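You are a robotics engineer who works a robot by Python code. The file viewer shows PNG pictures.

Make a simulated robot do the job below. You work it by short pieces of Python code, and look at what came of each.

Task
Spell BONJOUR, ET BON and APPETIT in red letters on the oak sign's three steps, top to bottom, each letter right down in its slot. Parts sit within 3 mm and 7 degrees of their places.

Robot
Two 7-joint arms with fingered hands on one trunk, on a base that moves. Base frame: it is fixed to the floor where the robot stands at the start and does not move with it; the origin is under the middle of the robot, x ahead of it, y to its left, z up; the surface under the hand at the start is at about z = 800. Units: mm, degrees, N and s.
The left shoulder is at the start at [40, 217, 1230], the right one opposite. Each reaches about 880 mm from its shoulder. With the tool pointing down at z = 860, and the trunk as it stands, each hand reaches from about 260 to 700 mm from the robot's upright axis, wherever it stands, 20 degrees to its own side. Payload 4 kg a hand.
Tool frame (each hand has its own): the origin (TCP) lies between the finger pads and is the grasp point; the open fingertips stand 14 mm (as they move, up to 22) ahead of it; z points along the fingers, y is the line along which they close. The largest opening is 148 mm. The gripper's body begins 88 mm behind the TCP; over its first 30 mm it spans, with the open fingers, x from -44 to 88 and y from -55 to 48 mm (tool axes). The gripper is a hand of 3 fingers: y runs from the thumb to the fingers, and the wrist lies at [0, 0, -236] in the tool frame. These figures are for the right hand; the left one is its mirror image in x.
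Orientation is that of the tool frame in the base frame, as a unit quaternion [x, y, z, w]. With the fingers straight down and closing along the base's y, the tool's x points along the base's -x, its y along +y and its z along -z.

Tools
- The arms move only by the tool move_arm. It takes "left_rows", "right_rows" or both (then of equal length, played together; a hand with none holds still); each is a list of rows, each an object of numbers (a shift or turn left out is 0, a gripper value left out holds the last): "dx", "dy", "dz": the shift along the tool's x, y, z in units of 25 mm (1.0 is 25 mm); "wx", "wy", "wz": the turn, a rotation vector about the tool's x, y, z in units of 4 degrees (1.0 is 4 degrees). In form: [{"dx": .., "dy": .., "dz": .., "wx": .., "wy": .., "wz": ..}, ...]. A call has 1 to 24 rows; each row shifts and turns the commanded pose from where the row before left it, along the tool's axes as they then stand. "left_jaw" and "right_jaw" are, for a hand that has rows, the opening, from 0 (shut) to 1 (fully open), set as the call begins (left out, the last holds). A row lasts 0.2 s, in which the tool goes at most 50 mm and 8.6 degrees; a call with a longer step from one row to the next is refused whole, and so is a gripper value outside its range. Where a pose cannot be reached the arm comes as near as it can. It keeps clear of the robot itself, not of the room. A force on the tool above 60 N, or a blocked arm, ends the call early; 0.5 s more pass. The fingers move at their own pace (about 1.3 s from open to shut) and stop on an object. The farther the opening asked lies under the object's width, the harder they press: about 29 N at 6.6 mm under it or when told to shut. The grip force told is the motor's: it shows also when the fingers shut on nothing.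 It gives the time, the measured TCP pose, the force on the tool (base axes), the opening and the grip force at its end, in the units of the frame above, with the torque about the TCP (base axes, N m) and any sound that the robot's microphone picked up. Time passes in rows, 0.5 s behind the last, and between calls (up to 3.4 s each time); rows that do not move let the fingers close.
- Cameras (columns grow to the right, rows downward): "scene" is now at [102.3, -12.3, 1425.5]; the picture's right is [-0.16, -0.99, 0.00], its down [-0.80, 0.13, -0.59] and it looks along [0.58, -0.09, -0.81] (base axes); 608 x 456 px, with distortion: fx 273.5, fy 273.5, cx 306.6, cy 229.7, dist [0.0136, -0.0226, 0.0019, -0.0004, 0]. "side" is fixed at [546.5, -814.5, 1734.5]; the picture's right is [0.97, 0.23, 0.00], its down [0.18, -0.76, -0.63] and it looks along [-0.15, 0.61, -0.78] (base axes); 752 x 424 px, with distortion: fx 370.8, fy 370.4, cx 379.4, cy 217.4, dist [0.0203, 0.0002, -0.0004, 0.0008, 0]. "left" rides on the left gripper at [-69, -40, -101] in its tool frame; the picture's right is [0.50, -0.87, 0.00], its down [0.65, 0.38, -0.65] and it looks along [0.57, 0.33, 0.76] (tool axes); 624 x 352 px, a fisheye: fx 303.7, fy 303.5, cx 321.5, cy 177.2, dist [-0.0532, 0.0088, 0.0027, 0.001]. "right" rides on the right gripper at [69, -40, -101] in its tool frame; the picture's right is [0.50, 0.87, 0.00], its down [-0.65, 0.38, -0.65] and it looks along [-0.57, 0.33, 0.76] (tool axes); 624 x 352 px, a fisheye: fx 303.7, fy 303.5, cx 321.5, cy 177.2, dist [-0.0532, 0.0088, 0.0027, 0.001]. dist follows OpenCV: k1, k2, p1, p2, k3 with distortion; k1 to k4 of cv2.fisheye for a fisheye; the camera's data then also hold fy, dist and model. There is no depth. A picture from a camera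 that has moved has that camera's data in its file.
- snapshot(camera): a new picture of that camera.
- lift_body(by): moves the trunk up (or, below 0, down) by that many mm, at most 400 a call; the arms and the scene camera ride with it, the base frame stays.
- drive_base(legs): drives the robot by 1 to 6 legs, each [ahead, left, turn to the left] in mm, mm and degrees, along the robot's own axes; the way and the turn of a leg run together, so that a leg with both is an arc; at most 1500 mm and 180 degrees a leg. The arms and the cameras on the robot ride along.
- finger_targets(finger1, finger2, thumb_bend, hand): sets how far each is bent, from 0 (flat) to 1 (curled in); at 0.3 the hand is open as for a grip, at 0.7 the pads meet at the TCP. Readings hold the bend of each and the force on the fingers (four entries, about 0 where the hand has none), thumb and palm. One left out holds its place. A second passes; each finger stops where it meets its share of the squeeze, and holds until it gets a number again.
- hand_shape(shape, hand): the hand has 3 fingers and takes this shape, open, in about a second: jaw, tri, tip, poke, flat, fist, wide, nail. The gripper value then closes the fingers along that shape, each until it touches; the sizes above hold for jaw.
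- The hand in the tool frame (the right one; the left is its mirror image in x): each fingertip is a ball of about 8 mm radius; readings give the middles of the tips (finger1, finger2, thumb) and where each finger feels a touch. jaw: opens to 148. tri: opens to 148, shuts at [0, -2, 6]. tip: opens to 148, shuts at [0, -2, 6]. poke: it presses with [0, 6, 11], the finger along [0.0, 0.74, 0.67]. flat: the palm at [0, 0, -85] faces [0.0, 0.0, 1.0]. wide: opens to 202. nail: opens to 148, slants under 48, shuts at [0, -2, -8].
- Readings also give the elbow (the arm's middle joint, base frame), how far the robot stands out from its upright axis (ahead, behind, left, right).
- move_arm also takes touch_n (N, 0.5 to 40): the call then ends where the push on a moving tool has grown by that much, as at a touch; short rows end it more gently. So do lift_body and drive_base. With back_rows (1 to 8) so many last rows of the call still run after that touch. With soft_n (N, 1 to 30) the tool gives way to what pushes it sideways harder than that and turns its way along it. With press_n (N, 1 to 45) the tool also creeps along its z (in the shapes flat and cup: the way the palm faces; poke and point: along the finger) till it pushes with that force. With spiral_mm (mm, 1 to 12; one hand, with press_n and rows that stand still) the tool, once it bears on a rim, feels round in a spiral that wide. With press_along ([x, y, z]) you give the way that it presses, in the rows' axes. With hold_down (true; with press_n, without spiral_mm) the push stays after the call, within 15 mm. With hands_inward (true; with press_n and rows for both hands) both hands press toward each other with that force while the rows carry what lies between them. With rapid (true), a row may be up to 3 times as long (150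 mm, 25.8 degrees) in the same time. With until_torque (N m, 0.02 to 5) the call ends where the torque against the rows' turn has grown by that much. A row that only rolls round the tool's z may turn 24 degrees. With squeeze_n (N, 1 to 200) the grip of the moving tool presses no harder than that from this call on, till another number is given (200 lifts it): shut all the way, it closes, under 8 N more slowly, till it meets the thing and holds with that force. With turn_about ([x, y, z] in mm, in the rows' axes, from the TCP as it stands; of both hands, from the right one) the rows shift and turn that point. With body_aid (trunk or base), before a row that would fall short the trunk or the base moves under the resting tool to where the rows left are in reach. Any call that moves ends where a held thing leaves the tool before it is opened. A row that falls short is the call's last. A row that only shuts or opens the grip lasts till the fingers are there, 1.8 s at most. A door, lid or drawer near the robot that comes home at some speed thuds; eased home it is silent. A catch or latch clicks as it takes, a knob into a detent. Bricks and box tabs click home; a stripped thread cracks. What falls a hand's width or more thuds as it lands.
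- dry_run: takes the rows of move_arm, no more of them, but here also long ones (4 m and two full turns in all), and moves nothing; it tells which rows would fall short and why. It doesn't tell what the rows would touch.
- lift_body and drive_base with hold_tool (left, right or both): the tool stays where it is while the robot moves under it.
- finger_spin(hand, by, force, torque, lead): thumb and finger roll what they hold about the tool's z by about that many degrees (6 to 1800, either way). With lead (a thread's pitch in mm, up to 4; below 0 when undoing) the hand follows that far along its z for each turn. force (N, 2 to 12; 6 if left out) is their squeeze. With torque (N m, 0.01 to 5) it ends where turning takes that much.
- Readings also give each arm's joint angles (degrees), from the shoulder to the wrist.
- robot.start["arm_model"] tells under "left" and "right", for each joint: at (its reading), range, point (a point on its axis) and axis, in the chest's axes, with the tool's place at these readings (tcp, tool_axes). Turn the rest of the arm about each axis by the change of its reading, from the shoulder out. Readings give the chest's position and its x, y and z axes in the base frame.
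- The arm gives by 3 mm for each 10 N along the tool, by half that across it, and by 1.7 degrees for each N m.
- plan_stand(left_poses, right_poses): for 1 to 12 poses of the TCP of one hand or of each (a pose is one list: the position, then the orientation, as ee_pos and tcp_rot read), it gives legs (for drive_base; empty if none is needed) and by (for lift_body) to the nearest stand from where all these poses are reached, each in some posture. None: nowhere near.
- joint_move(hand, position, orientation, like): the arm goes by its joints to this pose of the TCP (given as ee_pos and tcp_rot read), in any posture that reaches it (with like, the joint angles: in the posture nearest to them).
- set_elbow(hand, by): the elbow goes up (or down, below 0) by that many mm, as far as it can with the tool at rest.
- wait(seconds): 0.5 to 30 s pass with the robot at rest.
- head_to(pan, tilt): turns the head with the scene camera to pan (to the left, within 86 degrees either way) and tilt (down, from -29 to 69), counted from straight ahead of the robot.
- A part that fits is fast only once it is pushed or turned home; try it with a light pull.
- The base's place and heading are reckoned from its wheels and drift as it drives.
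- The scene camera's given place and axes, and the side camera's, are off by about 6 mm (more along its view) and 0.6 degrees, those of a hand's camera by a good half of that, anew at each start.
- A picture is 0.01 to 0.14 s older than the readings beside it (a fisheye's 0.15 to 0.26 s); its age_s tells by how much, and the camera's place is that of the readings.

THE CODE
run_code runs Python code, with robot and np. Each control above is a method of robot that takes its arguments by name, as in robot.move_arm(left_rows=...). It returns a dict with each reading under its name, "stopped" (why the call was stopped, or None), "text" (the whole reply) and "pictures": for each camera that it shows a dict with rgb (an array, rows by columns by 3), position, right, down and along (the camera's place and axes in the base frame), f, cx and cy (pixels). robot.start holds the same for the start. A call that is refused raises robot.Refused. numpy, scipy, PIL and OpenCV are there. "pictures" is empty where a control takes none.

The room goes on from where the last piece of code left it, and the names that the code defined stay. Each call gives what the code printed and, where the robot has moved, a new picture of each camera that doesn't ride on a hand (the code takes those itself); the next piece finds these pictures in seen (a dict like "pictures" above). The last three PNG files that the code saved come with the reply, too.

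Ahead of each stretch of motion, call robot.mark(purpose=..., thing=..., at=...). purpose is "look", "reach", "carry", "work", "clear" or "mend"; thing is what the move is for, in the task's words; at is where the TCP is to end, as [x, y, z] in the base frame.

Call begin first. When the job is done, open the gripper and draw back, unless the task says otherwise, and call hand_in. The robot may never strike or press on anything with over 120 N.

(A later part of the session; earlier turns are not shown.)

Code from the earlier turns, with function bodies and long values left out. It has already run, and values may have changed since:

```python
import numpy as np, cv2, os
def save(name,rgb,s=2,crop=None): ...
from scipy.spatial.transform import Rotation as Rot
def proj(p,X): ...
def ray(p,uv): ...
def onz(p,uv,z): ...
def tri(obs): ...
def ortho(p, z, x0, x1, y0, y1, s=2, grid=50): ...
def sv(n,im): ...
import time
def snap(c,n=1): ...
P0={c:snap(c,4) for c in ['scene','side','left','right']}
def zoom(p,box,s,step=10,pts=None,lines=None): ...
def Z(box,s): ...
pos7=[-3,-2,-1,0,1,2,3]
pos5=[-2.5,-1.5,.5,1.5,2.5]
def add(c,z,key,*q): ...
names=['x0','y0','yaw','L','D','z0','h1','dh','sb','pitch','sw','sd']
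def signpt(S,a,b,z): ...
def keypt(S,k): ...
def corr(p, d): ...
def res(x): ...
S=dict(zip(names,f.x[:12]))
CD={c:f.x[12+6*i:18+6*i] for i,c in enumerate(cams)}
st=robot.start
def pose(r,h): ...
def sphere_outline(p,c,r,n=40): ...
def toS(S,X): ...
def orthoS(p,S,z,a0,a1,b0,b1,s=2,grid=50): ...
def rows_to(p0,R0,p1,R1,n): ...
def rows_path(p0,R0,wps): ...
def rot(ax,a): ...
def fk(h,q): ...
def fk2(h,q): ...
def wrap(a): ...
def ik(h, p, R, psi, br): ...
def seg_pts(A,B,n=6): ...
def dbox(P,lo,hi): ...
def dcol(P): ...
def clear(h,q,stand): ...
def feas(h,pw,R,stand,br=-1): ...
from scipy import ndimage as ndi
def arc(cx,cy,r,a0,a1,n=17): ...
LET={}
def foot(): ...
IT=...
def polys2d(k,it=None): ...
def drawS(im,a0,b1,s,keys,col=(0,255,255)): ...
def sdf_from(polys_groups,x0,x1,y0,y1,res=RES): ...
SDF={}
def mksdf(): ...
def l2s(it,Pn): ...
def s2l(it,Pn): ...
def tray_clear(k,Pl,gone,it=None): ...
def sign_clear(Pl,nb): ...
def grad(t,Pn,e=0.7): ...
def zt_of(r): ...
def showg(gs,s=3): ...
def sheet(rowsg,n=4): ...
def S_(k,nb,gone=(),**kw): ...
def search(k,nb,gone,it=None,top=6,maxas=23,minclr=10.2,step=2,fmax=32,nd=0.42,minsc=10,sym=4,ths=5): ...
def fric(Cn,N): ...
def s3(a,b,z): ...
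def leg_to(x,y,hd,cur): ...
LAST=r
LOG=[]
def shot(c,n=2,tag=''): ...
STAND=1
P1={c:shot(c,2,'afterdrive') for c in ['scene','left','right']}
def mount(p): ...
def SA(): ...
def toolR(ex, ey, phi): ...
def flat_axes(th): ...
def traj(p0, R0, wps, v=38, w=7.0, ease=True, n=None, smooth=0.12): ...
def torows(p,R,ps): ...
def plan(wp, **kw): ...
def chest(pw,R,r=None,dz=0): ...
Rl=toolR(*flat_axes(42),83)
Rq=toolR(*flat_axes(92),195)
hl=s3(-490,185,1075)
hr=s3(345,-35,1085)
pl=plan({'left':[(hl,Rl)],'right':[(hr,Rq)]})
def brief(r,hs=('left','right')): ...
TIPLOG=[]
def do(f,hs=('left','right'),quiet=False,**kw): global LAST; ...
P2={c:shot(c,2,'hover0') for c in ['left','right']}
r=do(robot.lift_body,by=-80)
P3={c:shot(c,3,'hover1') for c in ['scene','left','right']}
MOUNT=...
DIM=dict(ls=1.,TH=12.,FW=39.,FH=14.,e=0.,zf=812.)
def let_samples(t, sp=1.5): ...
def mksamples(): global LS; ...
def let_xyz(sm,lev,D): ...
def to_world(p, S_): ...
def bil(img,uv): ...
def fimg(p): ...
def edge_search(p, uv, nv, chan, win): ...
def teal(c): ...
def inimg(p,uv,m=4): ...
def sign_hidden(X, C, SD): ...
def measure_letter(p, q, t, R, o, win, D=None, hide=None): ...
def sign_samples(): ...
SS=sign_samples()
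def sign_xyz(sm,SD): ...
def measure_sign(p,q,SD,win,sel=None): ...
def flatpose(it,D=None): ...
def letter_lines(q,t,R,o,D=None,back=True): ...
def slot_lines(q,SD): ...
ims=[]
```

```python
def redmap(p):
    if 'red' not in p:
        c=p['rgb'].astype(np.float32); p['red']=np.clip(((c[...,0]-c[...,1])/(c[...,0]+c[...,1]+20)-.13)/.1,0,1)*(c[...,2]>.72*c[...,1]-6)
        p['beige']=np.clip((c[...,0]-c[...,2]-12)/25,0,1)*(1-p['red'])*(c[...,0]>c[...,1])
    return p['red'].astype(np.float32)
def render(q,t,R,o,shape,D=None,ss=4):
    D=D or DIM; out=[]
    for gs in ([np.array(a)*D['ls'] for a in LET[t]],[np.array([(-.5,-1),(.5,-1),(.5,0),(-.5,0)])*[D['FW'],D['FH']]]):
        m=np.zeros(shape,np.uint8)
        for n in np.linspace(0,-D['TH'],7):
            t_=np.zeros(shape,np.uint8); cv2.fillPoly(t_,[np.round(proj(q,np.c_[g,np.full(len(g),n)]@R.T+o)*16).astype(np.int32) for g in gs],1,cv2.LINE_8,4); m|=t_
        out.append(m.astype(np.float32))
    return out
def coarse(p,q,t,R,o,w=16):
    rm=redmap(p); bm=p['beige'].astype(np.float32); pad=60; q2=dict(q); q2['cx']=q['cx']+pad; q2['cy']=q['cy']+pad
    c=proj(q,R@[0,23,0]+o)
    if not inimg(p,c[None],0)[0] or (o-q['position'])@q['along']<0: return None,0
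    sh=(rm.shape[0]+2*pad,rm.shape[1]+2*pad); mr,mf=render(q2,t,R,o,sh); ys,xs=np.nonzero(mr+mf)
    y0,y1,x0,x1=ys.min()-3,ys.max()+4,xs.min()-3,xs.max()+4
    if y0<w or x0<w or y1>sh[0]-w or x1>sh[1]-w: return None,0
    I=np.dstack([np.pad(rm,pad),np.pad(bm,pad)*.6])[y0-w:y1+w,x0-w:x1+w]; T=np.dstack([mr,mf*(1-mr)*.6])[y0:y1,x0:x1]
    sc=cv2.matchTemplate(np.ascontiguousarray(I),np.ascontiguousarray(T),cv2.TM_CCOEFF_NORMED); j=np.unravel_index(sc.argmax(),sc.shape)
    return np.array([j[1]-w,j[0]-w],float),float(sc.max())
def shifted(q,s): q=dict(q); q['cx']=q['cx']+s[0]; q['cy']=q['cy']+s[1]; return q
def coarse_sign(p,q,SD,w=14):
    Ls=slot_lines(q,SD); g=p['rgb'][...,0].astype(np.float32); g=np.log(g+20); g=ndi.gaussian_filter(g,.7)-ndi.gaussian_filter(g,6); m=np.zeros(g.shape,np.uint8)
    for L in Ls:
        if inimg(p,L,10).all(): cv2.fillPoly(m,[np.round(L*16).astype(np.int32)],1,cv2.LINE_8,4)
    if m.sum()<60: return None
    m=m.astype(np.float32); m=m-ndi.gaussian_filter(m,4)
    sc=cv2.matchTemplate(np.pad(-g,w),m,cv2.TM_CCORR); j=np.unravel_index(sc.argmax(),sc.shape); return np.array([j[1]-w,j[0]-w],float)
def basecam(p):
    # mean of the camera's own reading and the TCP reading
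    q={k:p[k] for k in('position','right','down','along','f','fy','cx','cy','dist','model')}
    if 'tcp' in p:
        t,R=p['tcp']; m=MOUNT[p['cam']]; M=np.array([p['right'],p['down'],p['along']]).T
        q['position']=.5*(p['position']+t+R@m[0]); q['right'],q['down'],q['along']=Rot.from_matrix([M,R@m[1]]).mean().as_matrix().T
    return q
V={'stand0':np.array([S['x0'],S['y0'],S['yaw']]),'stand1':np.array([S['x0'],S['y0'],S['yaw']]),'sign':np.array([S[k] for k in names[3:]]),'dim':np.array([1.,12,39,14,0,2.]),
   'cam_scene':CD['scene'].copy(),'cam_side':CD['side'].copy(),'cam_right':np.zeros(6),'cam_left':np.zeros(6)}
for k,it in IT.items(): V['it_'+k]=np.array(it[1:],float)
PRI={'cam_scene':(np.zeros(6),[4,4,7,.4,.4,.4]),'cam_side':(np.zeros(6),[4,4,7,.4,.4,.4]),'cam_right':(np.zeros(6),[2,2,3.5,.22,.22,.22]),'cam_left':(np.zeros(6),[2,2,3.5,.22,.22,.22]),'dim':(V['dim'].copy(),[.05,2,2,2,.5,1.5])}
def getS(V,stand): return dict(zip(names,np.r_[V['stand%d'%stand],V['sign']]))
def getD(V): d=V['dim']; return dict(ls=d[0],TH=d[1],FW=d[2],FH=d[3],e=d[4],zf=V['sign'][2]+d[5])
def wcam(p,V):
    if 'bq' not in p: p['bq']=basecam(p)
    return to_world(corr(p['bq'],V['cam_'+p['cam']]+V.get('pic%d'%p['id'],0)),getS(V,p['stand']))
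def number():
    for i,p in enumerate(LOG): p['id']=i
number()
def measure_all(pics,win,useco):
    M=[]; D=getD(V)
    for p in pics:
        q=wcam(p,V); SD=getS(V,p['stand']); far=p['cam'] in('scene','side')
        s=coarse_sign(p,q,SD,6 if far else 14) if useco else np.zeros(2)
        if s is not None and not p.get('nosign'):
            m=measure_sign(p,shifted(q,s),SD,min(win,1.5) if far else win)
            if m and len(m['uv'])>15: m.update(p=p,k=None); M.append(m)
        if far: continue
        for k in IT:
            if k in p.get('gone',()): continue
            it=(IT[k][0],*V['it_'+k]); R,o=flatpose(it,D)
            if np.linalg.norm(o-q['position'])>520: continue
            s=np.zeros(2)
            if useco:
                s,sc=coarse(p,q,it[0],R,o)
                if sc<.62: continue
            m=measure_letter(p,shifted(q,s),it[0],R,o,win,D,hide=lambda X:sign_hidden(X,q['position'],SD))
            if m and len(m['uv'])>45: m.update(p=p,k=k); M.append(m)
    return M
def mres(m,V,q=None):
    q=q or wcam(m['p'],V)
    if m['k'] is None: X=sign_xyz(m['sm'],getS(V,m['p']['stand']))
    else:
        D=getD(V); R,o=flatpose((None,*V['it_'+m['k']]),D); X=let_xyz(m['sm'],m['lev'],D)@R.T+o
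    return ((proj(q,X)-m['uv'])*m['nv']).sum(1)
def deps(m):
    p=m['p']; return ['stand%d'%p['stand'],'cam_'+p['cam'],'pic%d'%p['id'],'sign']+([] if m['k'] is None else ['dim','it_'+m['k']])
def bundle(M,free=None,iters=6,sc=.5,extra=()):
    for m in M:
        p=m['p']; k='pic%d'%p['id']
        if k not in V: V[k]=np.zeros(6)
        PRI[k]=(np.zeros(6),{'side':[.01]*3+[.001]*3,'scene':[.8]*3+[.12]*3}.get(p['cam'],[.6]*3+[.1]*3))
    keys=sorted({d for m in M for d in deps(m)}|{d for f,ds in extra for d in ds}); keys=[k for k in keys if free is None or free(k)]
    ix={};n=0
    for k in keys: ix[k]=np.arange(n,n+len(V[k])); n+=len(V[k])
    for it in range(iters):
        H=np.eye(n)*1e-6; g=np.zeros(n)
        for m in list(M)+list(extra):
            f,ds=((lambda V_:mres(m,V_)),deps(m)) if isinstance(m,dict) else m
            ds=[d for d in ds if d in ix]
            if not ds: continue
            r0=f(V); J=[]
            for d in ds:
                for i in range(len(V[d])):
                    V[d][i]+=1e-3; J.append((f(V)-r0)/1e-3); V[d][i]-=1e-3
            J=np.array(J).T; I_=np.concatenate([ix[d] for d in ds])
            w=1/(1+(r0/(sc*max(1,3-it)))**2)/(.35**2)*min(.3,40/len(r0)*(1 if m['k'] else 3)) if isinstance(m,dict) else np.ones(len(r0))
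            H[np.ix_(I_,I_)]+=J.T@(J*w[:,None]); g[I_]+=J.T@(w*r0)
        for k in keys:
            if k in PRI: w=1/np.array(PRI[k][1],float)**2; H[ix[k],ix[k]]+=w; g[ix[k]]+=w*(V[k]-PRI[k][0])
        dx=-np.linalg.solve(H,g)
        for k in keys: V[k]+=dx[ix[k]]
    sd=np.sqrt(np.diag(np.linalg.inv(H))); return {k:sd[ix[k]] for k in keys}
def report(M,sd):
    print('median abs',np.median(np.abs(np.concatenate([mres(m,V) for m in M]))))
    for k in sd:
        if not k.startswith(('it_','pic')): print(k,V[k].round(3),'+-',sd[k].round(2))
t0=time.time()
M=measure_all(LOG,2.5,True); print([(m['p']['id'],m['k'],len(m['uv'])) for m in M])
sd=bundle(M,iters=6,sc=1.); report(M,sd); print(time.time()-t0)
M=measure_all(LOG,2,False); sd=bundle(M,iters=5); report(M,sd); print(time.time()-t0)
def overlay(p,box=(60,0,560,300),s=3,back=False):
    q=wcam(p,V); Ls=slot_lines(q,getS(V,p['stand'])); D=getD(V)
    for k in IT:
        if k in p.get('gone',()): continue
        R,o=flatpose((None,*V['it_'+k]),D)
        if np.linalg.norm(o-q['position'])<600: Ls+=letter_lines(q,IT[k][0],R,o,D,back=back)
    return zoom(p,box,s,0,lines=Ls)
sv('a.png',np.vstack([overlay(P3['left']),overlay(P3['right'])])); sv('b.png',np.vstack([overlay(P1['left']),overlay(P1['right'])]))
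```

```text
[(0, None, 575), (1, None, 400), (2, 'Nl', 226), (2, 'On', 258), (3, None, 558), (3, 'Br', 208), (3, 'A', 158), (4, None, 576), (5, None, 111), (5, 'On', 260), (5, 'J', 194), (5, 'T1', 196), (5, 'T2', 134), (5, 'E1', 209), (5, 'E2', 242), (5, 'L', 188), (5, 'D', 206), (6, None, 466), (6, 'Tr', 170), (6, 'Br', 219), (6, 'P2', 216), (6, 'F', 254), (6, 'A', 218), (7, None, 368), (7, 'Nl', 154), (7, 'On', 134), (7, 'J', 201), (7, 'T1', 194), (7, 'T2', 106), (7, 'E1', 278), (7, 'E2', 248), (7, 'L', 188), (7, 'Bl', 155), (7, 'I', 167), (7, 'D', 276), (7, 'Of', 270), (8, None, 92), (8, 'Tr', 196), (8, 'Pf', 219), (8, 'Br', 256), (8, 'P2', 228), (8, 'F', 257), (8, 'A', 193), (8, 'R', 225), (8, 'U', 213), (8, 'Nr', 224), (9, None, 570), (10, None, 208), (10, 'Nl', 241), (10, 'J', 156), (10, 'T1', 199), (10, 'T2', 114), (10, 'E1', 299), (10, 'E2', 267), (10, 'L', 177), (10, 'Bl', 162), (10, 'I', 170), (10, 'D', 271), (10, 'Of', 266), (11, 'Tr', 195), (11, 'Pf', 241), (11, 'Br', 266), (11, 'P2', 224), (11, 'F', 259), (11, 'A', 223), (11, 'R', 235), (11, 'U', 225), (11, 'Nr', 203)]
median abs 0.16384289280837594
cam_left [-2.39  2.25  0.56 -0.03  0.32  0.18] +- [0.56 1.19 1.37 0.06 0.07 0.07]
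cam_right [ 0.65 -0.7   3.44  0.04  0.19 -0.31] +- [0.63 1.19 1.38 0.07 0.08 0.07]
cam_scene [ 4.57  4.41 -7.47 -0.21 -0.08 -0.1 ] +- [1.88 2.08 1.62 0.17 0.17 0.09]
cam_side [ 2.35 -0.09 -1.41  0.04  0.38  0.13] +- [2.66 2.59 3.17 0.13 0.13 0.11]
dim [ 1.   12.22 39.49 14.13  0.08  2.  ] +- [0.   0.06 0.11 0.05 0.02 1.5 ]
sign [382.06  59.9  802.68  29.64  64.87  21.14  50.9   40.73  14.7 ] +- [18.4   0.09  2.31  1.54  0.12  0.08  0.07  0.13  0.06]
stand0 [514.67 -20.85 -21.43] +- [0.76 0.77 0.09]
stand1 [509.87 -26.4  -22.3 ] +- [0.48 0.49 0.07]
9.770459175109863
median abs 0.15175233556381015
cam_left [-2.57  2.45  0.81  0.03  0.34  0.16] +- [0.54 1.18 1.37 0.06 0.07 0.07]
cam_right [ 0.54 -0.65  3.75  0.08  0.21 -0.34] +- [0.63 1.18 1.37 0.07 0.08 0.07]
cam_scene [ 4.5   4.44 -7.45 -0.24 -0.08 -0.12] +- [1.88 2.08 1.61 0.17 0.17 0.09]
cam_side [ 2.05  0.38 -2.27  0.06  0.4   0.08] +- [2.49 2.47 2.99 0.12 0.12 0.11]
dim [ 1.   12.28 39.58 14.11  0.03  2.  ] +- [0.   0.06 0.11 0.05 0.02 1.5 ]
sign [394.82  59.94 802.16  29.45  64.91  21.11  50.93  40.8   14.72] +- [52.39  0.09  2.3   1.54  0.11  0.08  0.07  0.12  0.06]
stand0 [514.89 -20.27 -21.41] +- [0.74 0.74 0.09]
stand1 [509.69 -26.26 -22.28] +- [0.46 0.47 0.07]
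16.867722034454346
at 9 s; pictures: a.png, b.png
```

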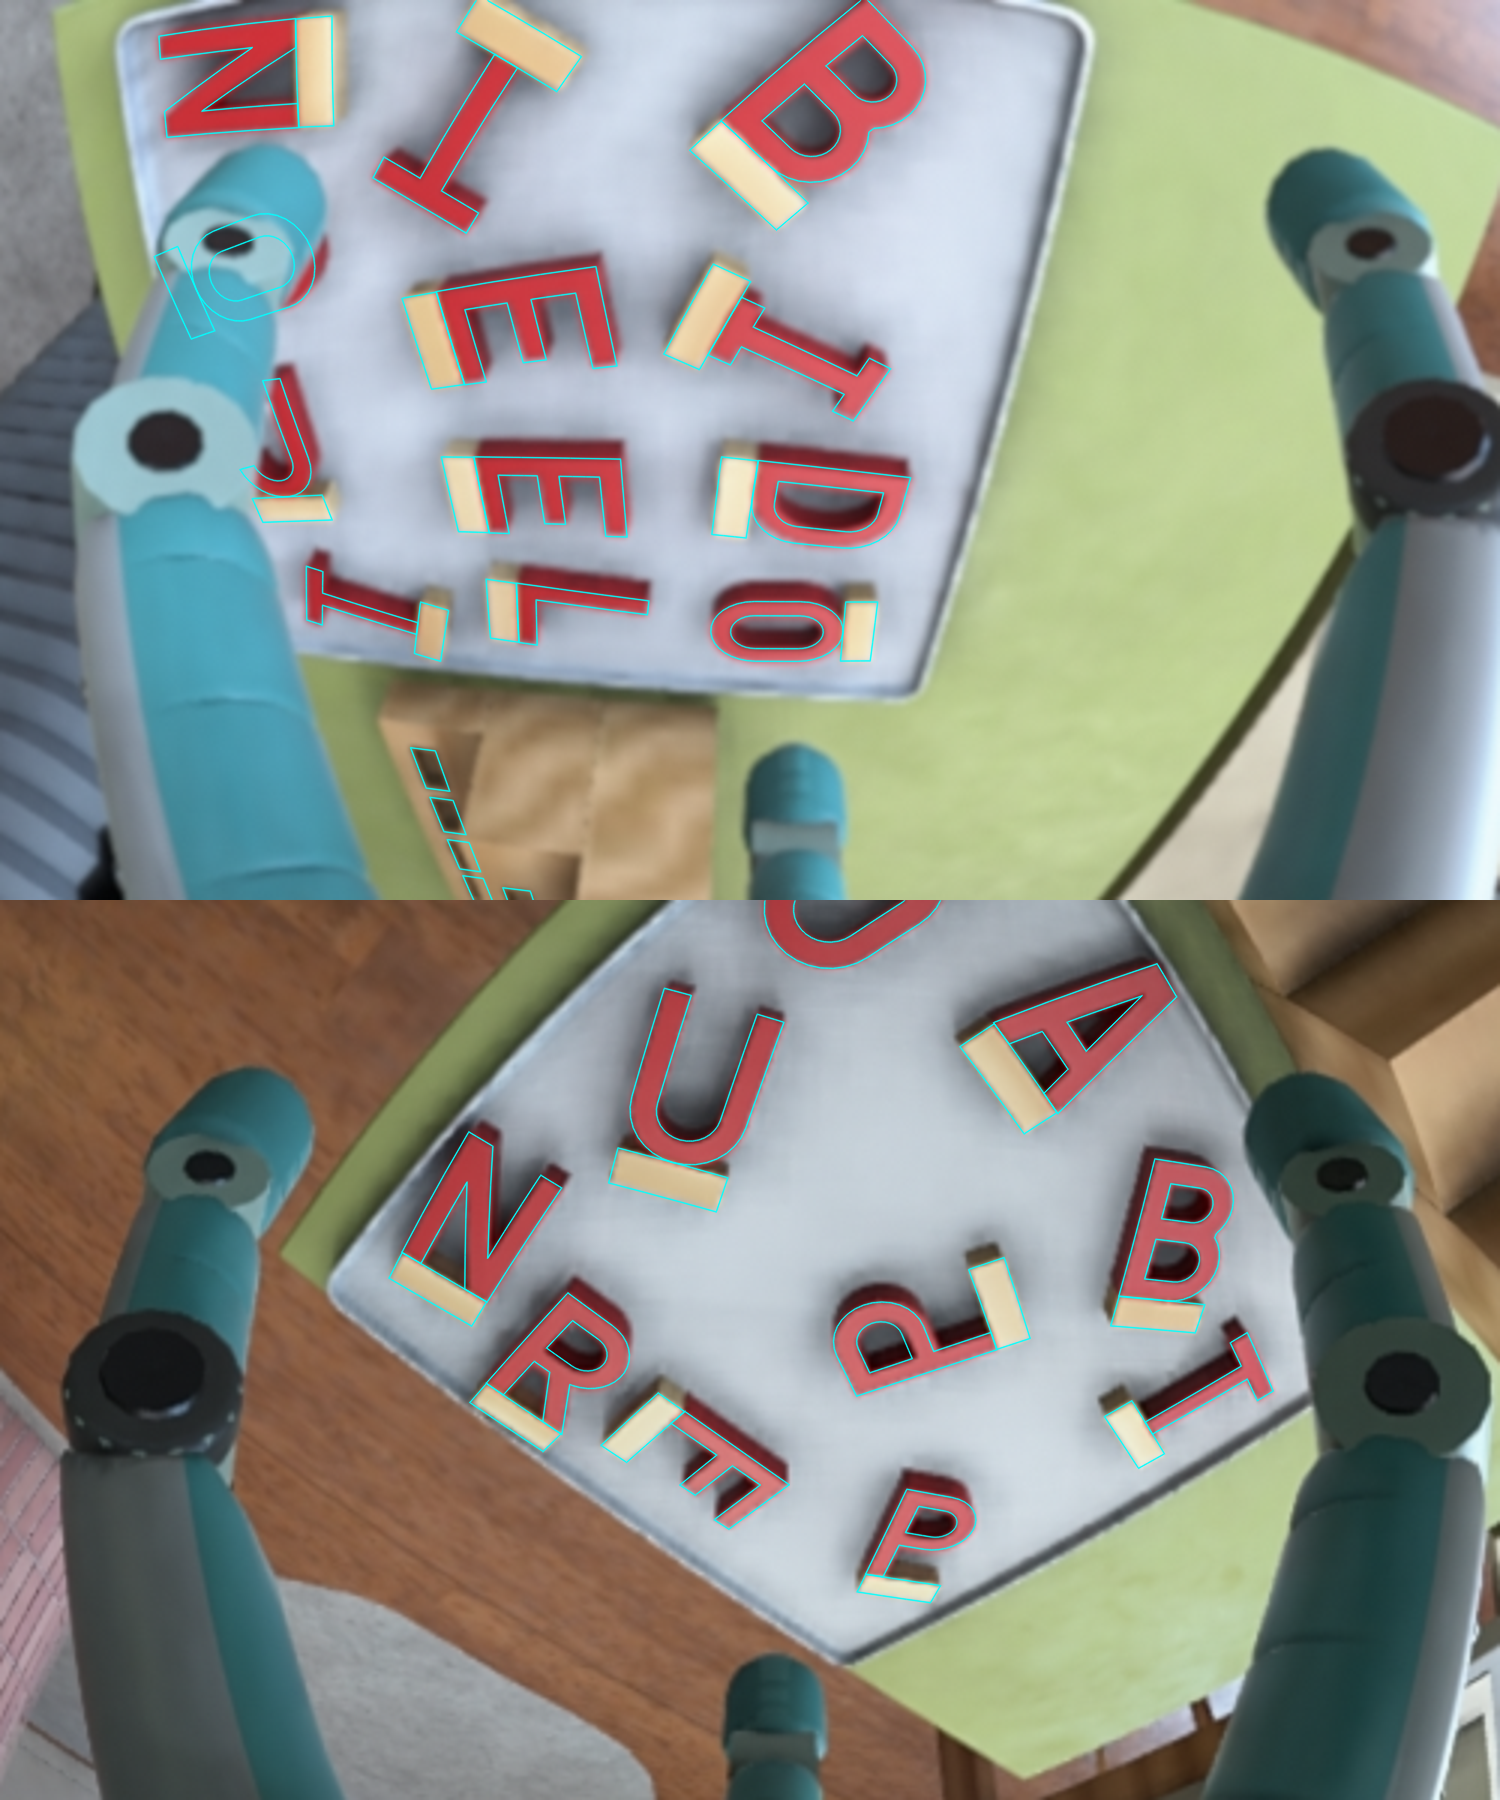

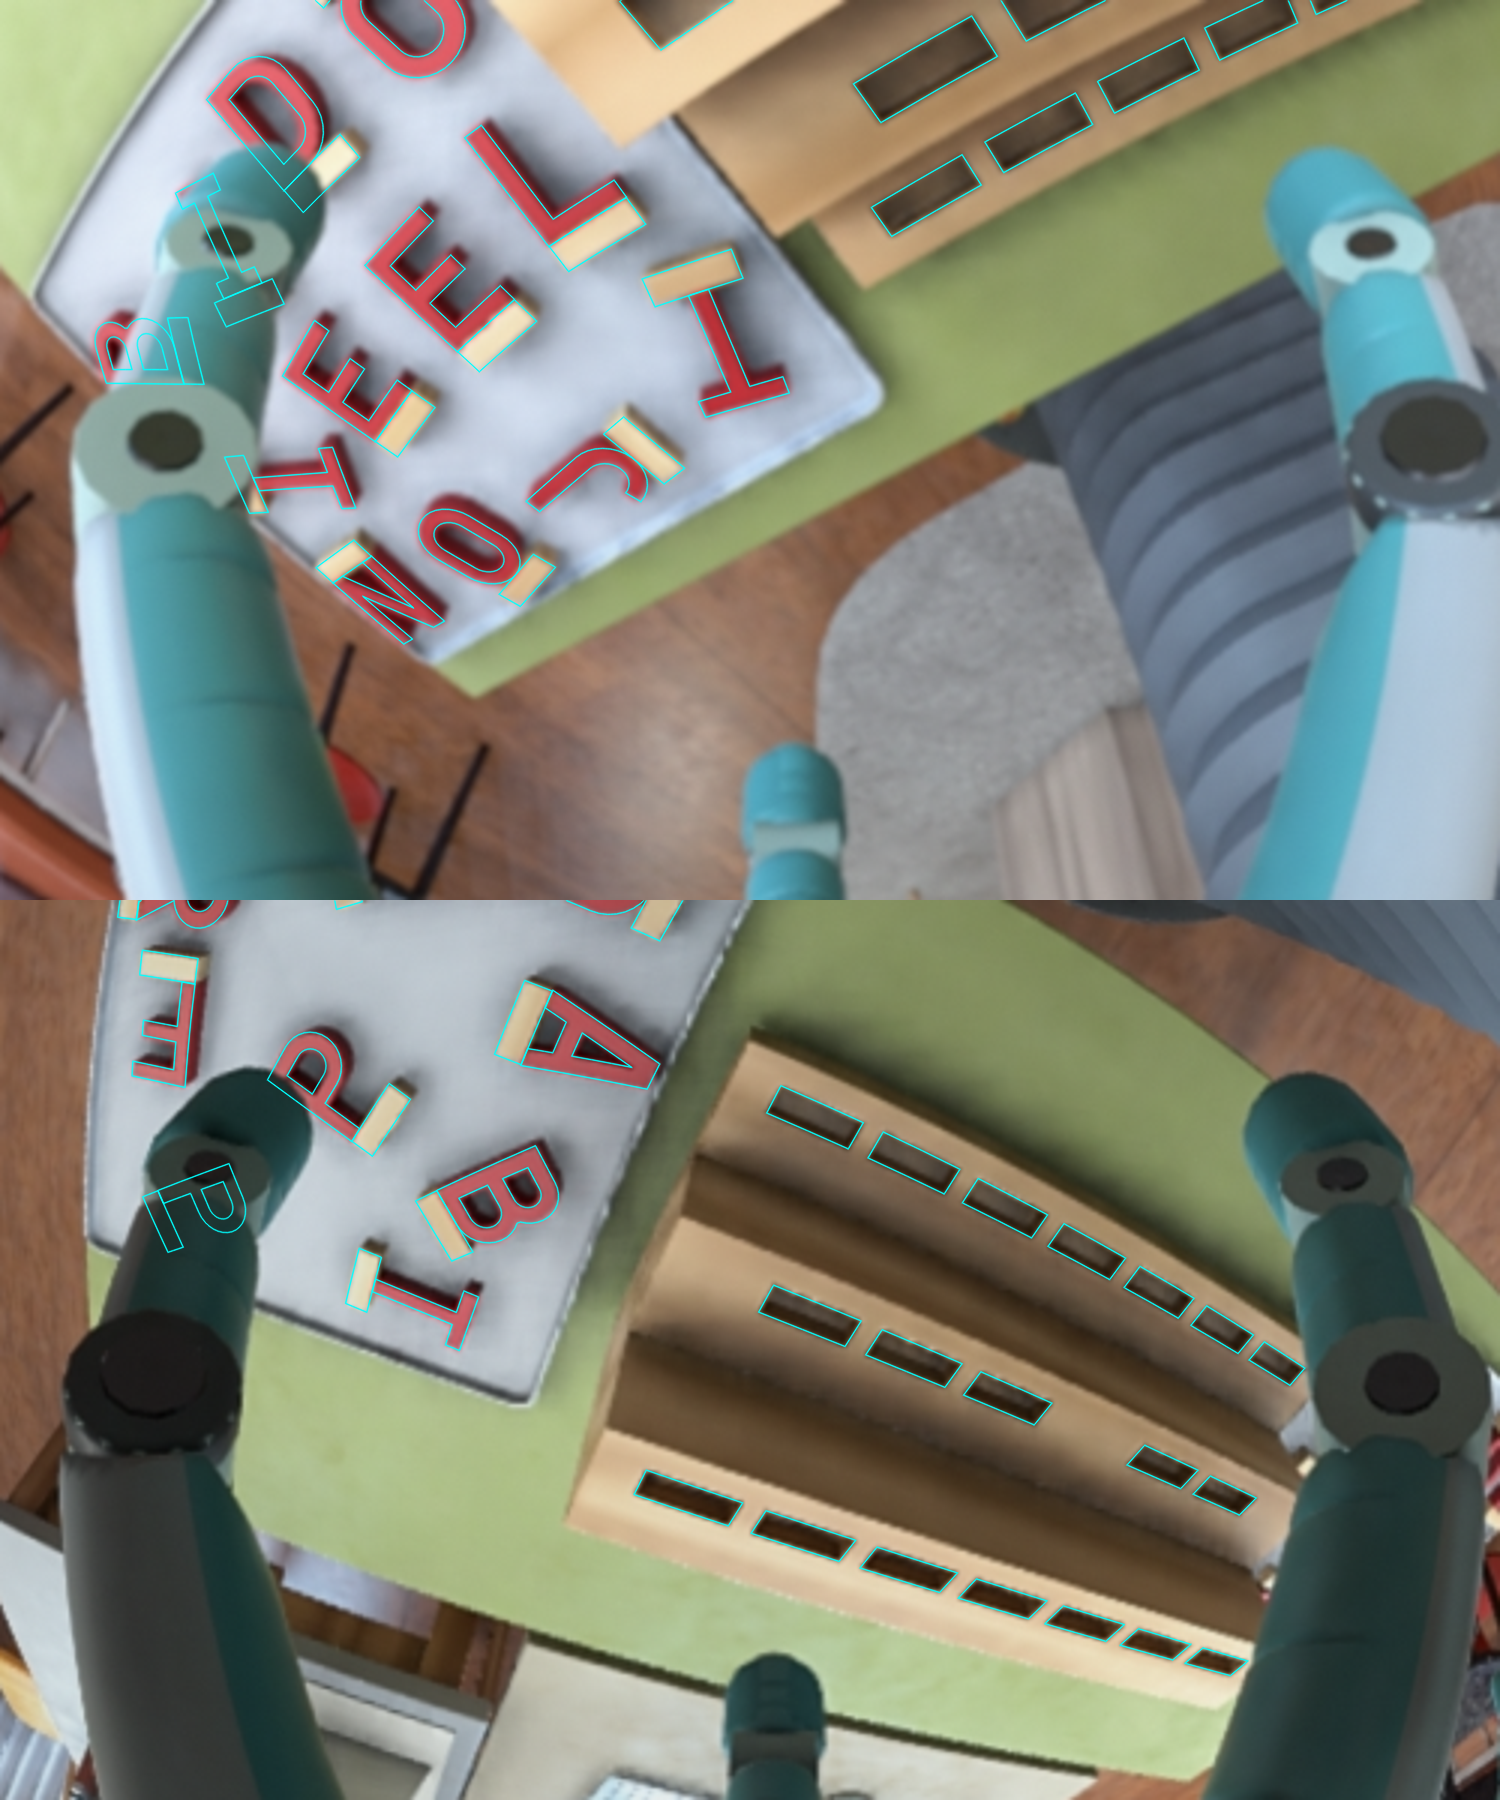

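```python
PRI['sign']=(V['sign'].copy(),[1,5,20,20,5,5,5,5,5]); V['sign'][0]=388; PRI['sign'][0][0]=388
def sync():
    global S,DIM
    S=getS(V,STAND); DIM=getD(V)
    for k in IT: IT[k]=(IT[k][0],*[float(a) for a in V['it_'+k]])
sync(); print({k:np.round(v[1:],1).tolist() for k,v in IT.items()})
def orthoW(p,z,a0,a1,b0,b1,s=3,grid=20):
    q=wcam(p,V); As=a0+(np.arange(int((a1-a0)*s))+.5)/s; Bs=b1-(np.arange(int((b1-b0)*s))+.5)/s; Bg,Ag=np.meshgrid(Bs,As,indexing='ij')
    uv=proj(q,np.stack([Ag,Bg,np.full_like(Ag,z)],-1)).astype(np.float32); im=cv2.remap(p['rgb'],uv[...,0],uv[...,1],cv2.INTER_CUBIC)
    for b in range(int(np.ceil(b0/grid)*grid),int(b1)+1,grid):
        r_=int((b1-b)*s); cv2.putText(im,str(b),(2,r_+4),0,0.4,(0,0,255),1)
        for a in range(int(np.ceil(a0/grid)*grid),int(a1)+1,grid): cv2.drawMarker(im,(int((a-a0)*s),r_),(0,0,255),0,4,1)
    for a in range(int(np.ceil(a0/grid)*grid),int(a1)+1,grid): cv2.putText(im,str(a),(int((a-a0)*s)-14,14),0,0.4,(0,0,255),1)
    return im
zr_=DIM['zf']+7
sv('a.png',np.hstack([orthoW(p,zr_,-560,-190,-90,290,2.2,40) for p in(P2['left'],P1['left'])]))
sv('b.png',np.hstack([orthoW(p,zr_,200,570,-100,280,2.2,40) for p in(P3['right'],P1['right'])]))
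def toolcam(h,V=V):
    m=MOUNT[h]; p=P3[h]; q={k:p[k] for k in('f','fy','cx','cy','dist','model')}; q['position']=m[0]; q['right'],q['down'],q['along']=m[1].T
    return corr(q,V['cam_'+h])
ims=[]
for h in('left','right'):
    q=toolcam(h); p=P3[h]; row=[]
    for t in p['tips']:
        c=proj(q,t).round().astype(int); row.append(zoom(p,(c[0]-40,c[1]-35,c[0]+40,c[1]+35),6,0,lines=[sphere_outline(q,t,8),sphere_outline(q,t,9.5)],pts=[proj(q,t)]))
    ims.append(np.hstack(row))
sv('c.png',np.vstack(ims))
```

```text
{'Tr': [330.8, 206.6, 87.1], 'Pf': [473.0, 212.0, 123.9], 'Br': [294.3, 149.7, 135.5], 'P2': [354.9, 105.9, -108.4], 'F': [495.4, 66.5, 4.0], 'A': [286.0, 35.7, 87.7], 'R': [525.7, 18.1, 93.8], 'Or': [261.7, -44.4, -94.1], 'U': [399.6, -15.7, 119.5], 'Nr': [497.7, -45.6, 100.3], 'Nl': [-518.1, 21.5, 177.3], 'On': [-436.5, -38.5, 14.2], 'J': [-332.9, -19.0, 96.6], 'T1': [-254.8, 31.8, 163.6], 'T2': [-516.9, 97.4, -122.8], 'E1': [-413.3, 72.2, 10.6], 'E2': [-340.0, 76.8, 2.8], 'L': [-271.4, 85.1, -4.9], 'Bl': [-484.9, 181.3, 48.9], 'I': [-423.3, 172.3, -23.2], 'D': [-346.5, 187.6, -2.8], 'Of': [-273.5, 234.2, 184.6]}
at 9 s; pictures: a.png, b.png, c.png
```

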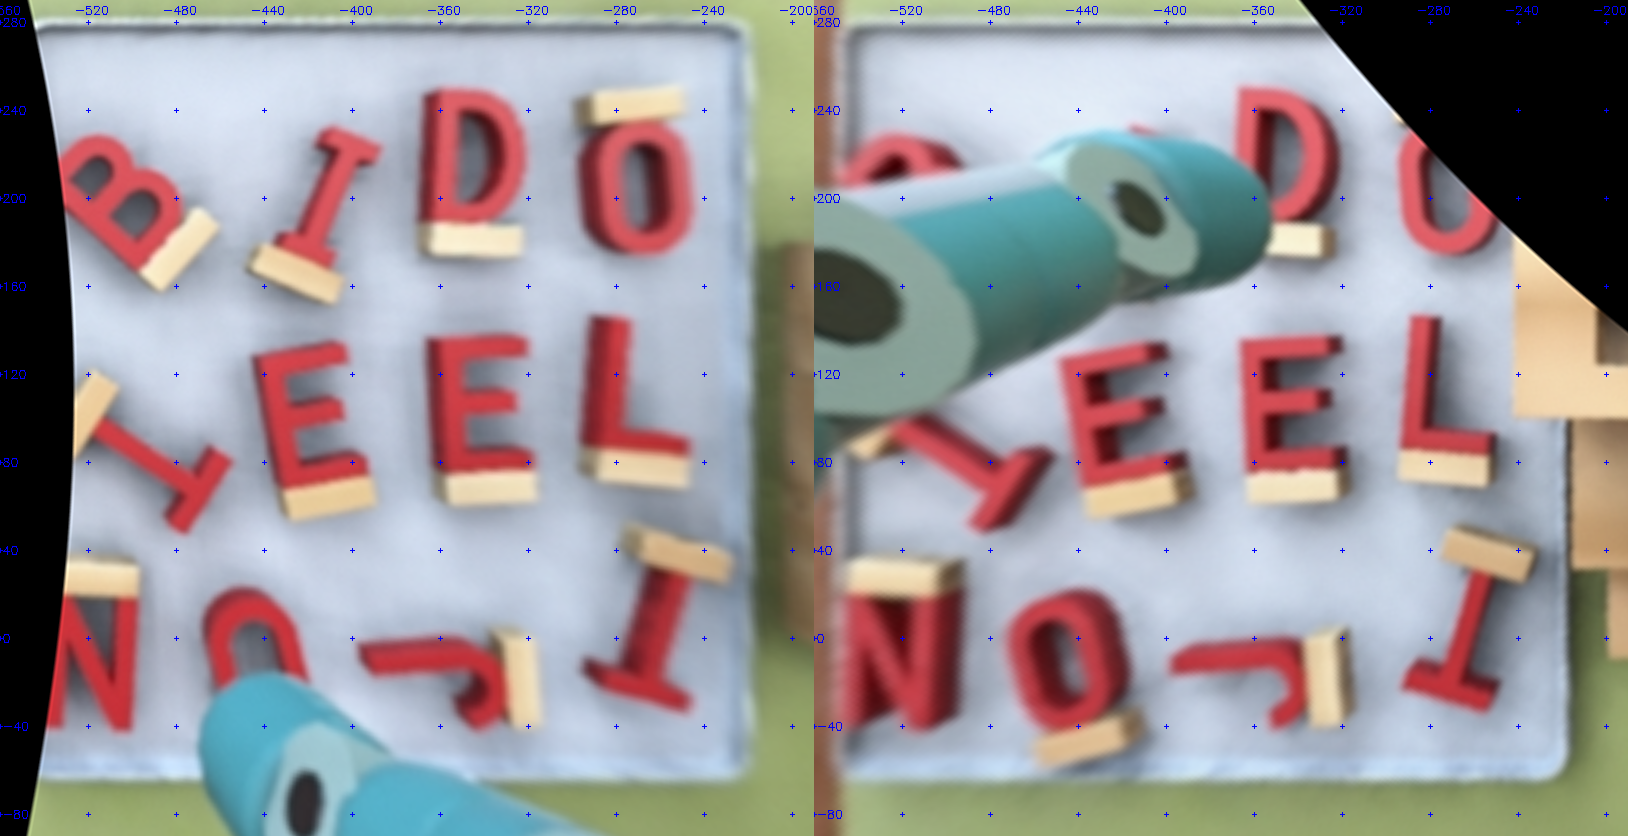

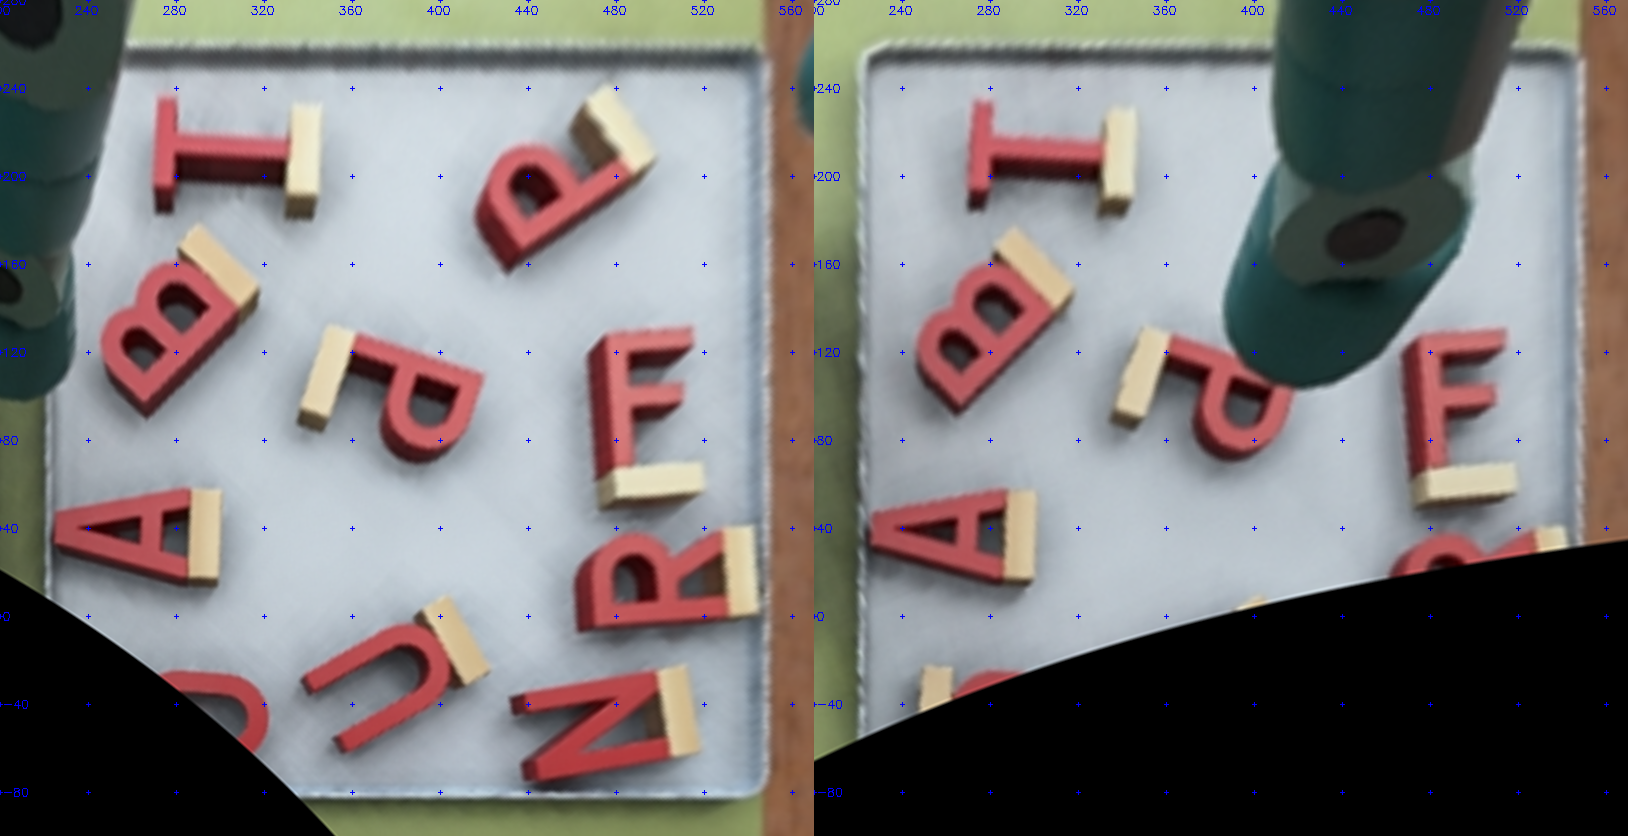

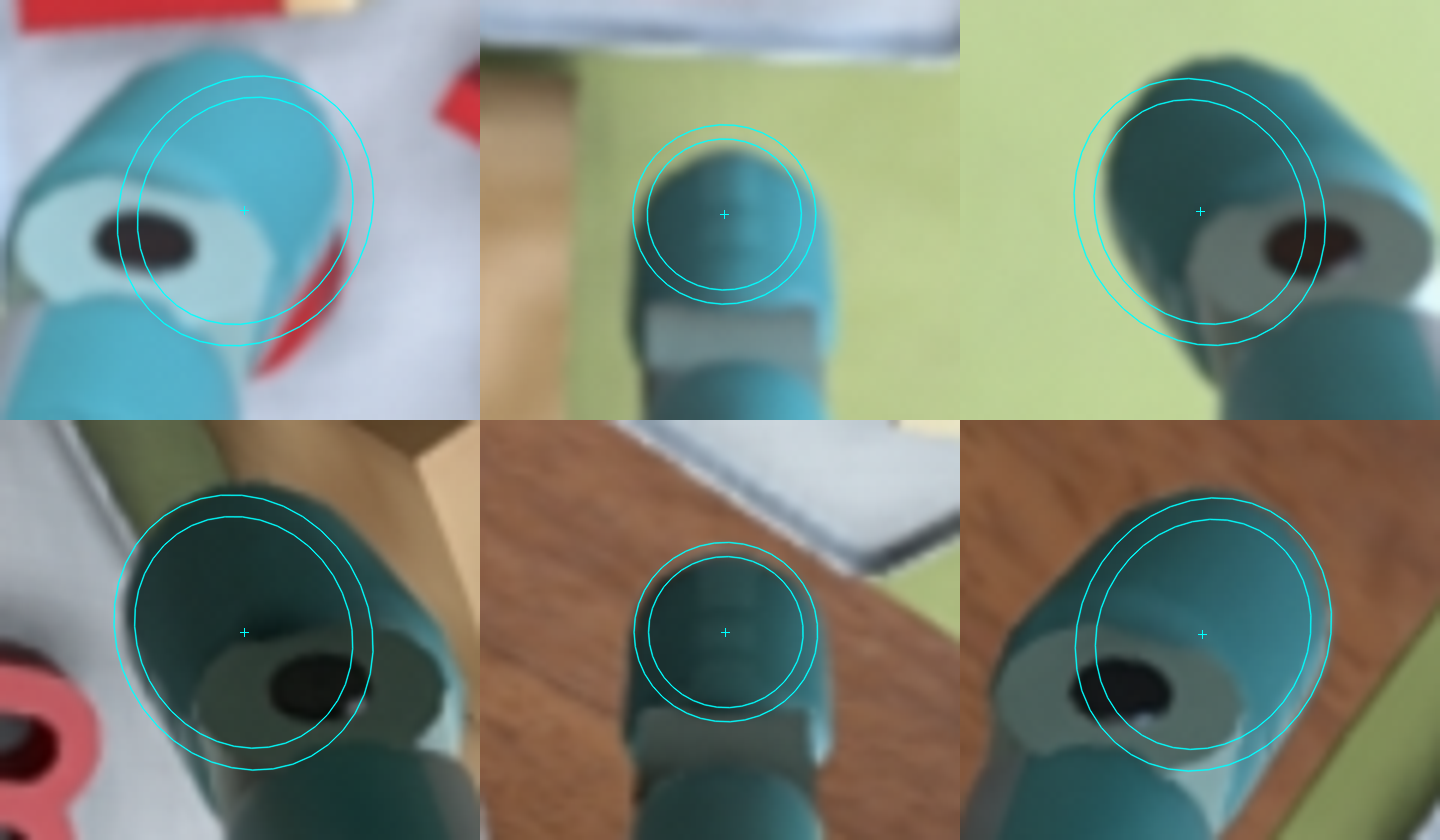

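```python
TRAY={'left':(-542,-223,-59,275),'right':(225,545,-79,256)}
gB=S_('Bl',(None,None),step=1,ths=2.5,maxas=3); gR=S_('R',(None,None),step=1,ths=2.5,maxas=3,minclr=9.3); gR2=S_('R',(None,None),step=1,ths=2.5,maxas=16,minclr=10)
sv('a.png',sheet([gB,gR,gR2]))
for g in gB[:2]+gR[:3]+gR2[:2]: print({k:np.round(g[k],1).tolist() for k in('c','th','r','dl','clr','f0','fw')})
sv('b.png',np.hstack([overlay(P3['left'],(285,0,380,85),8,True),overlay(P3['right'],(190,105,285,190),8,True)]))
```

```text
{'c': [4.0, 36.0], 'th': 77.5, 'r': [31.3, 33.4, 32.2], 'dl': [4.0, 5.0, 5.0], 'clr': 12.0, 'f0': 12.2, 'fw': 15.6}
{'c': [0.0, 42.0], 'th': 75.0, 'r': [26.5, 28.9, 27.2], 'dl': [5.0, 3.0, 7.0], 'clr': 10.9, 'f0': 8.6, 'fw': 9.0}
{'c': [-4.0, 39.0], 'th': 87.5, 'r': [29.1, 26.9, 28.6], 'dl': [5.0, 3.0, 5.0], 'clr': 10.6, 'f0': 18.7, 'fw': 19.7}
{'c': [-6.0, 39.0], 'th': 102.5, 'r': [29.8, 29.7, 32.1], 'dl': [5.0, 4.0, 2.0], 'clr': 10.0, 'f0': 31.2, 'fw': 33.0}
{'c': [1.0, 46.0], 'th': 70.0, 'r': [22.5, 29.3, 29.5], 'dl': [5.0, 3.0, 7.0], 'clr': 11.0, 'f0': 1.0, 'fw': 2.3}
{'c': [9.0, 42.0], 'th': 60.0, 'r': [21.6, 36.9, 21.6], 'dl': [5.0, 3.0, 7.0], 'clr': 10.8, 'f0': 0.8, 'fw': 1.8}
at 9 s; pictures: a.png, b.png
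```

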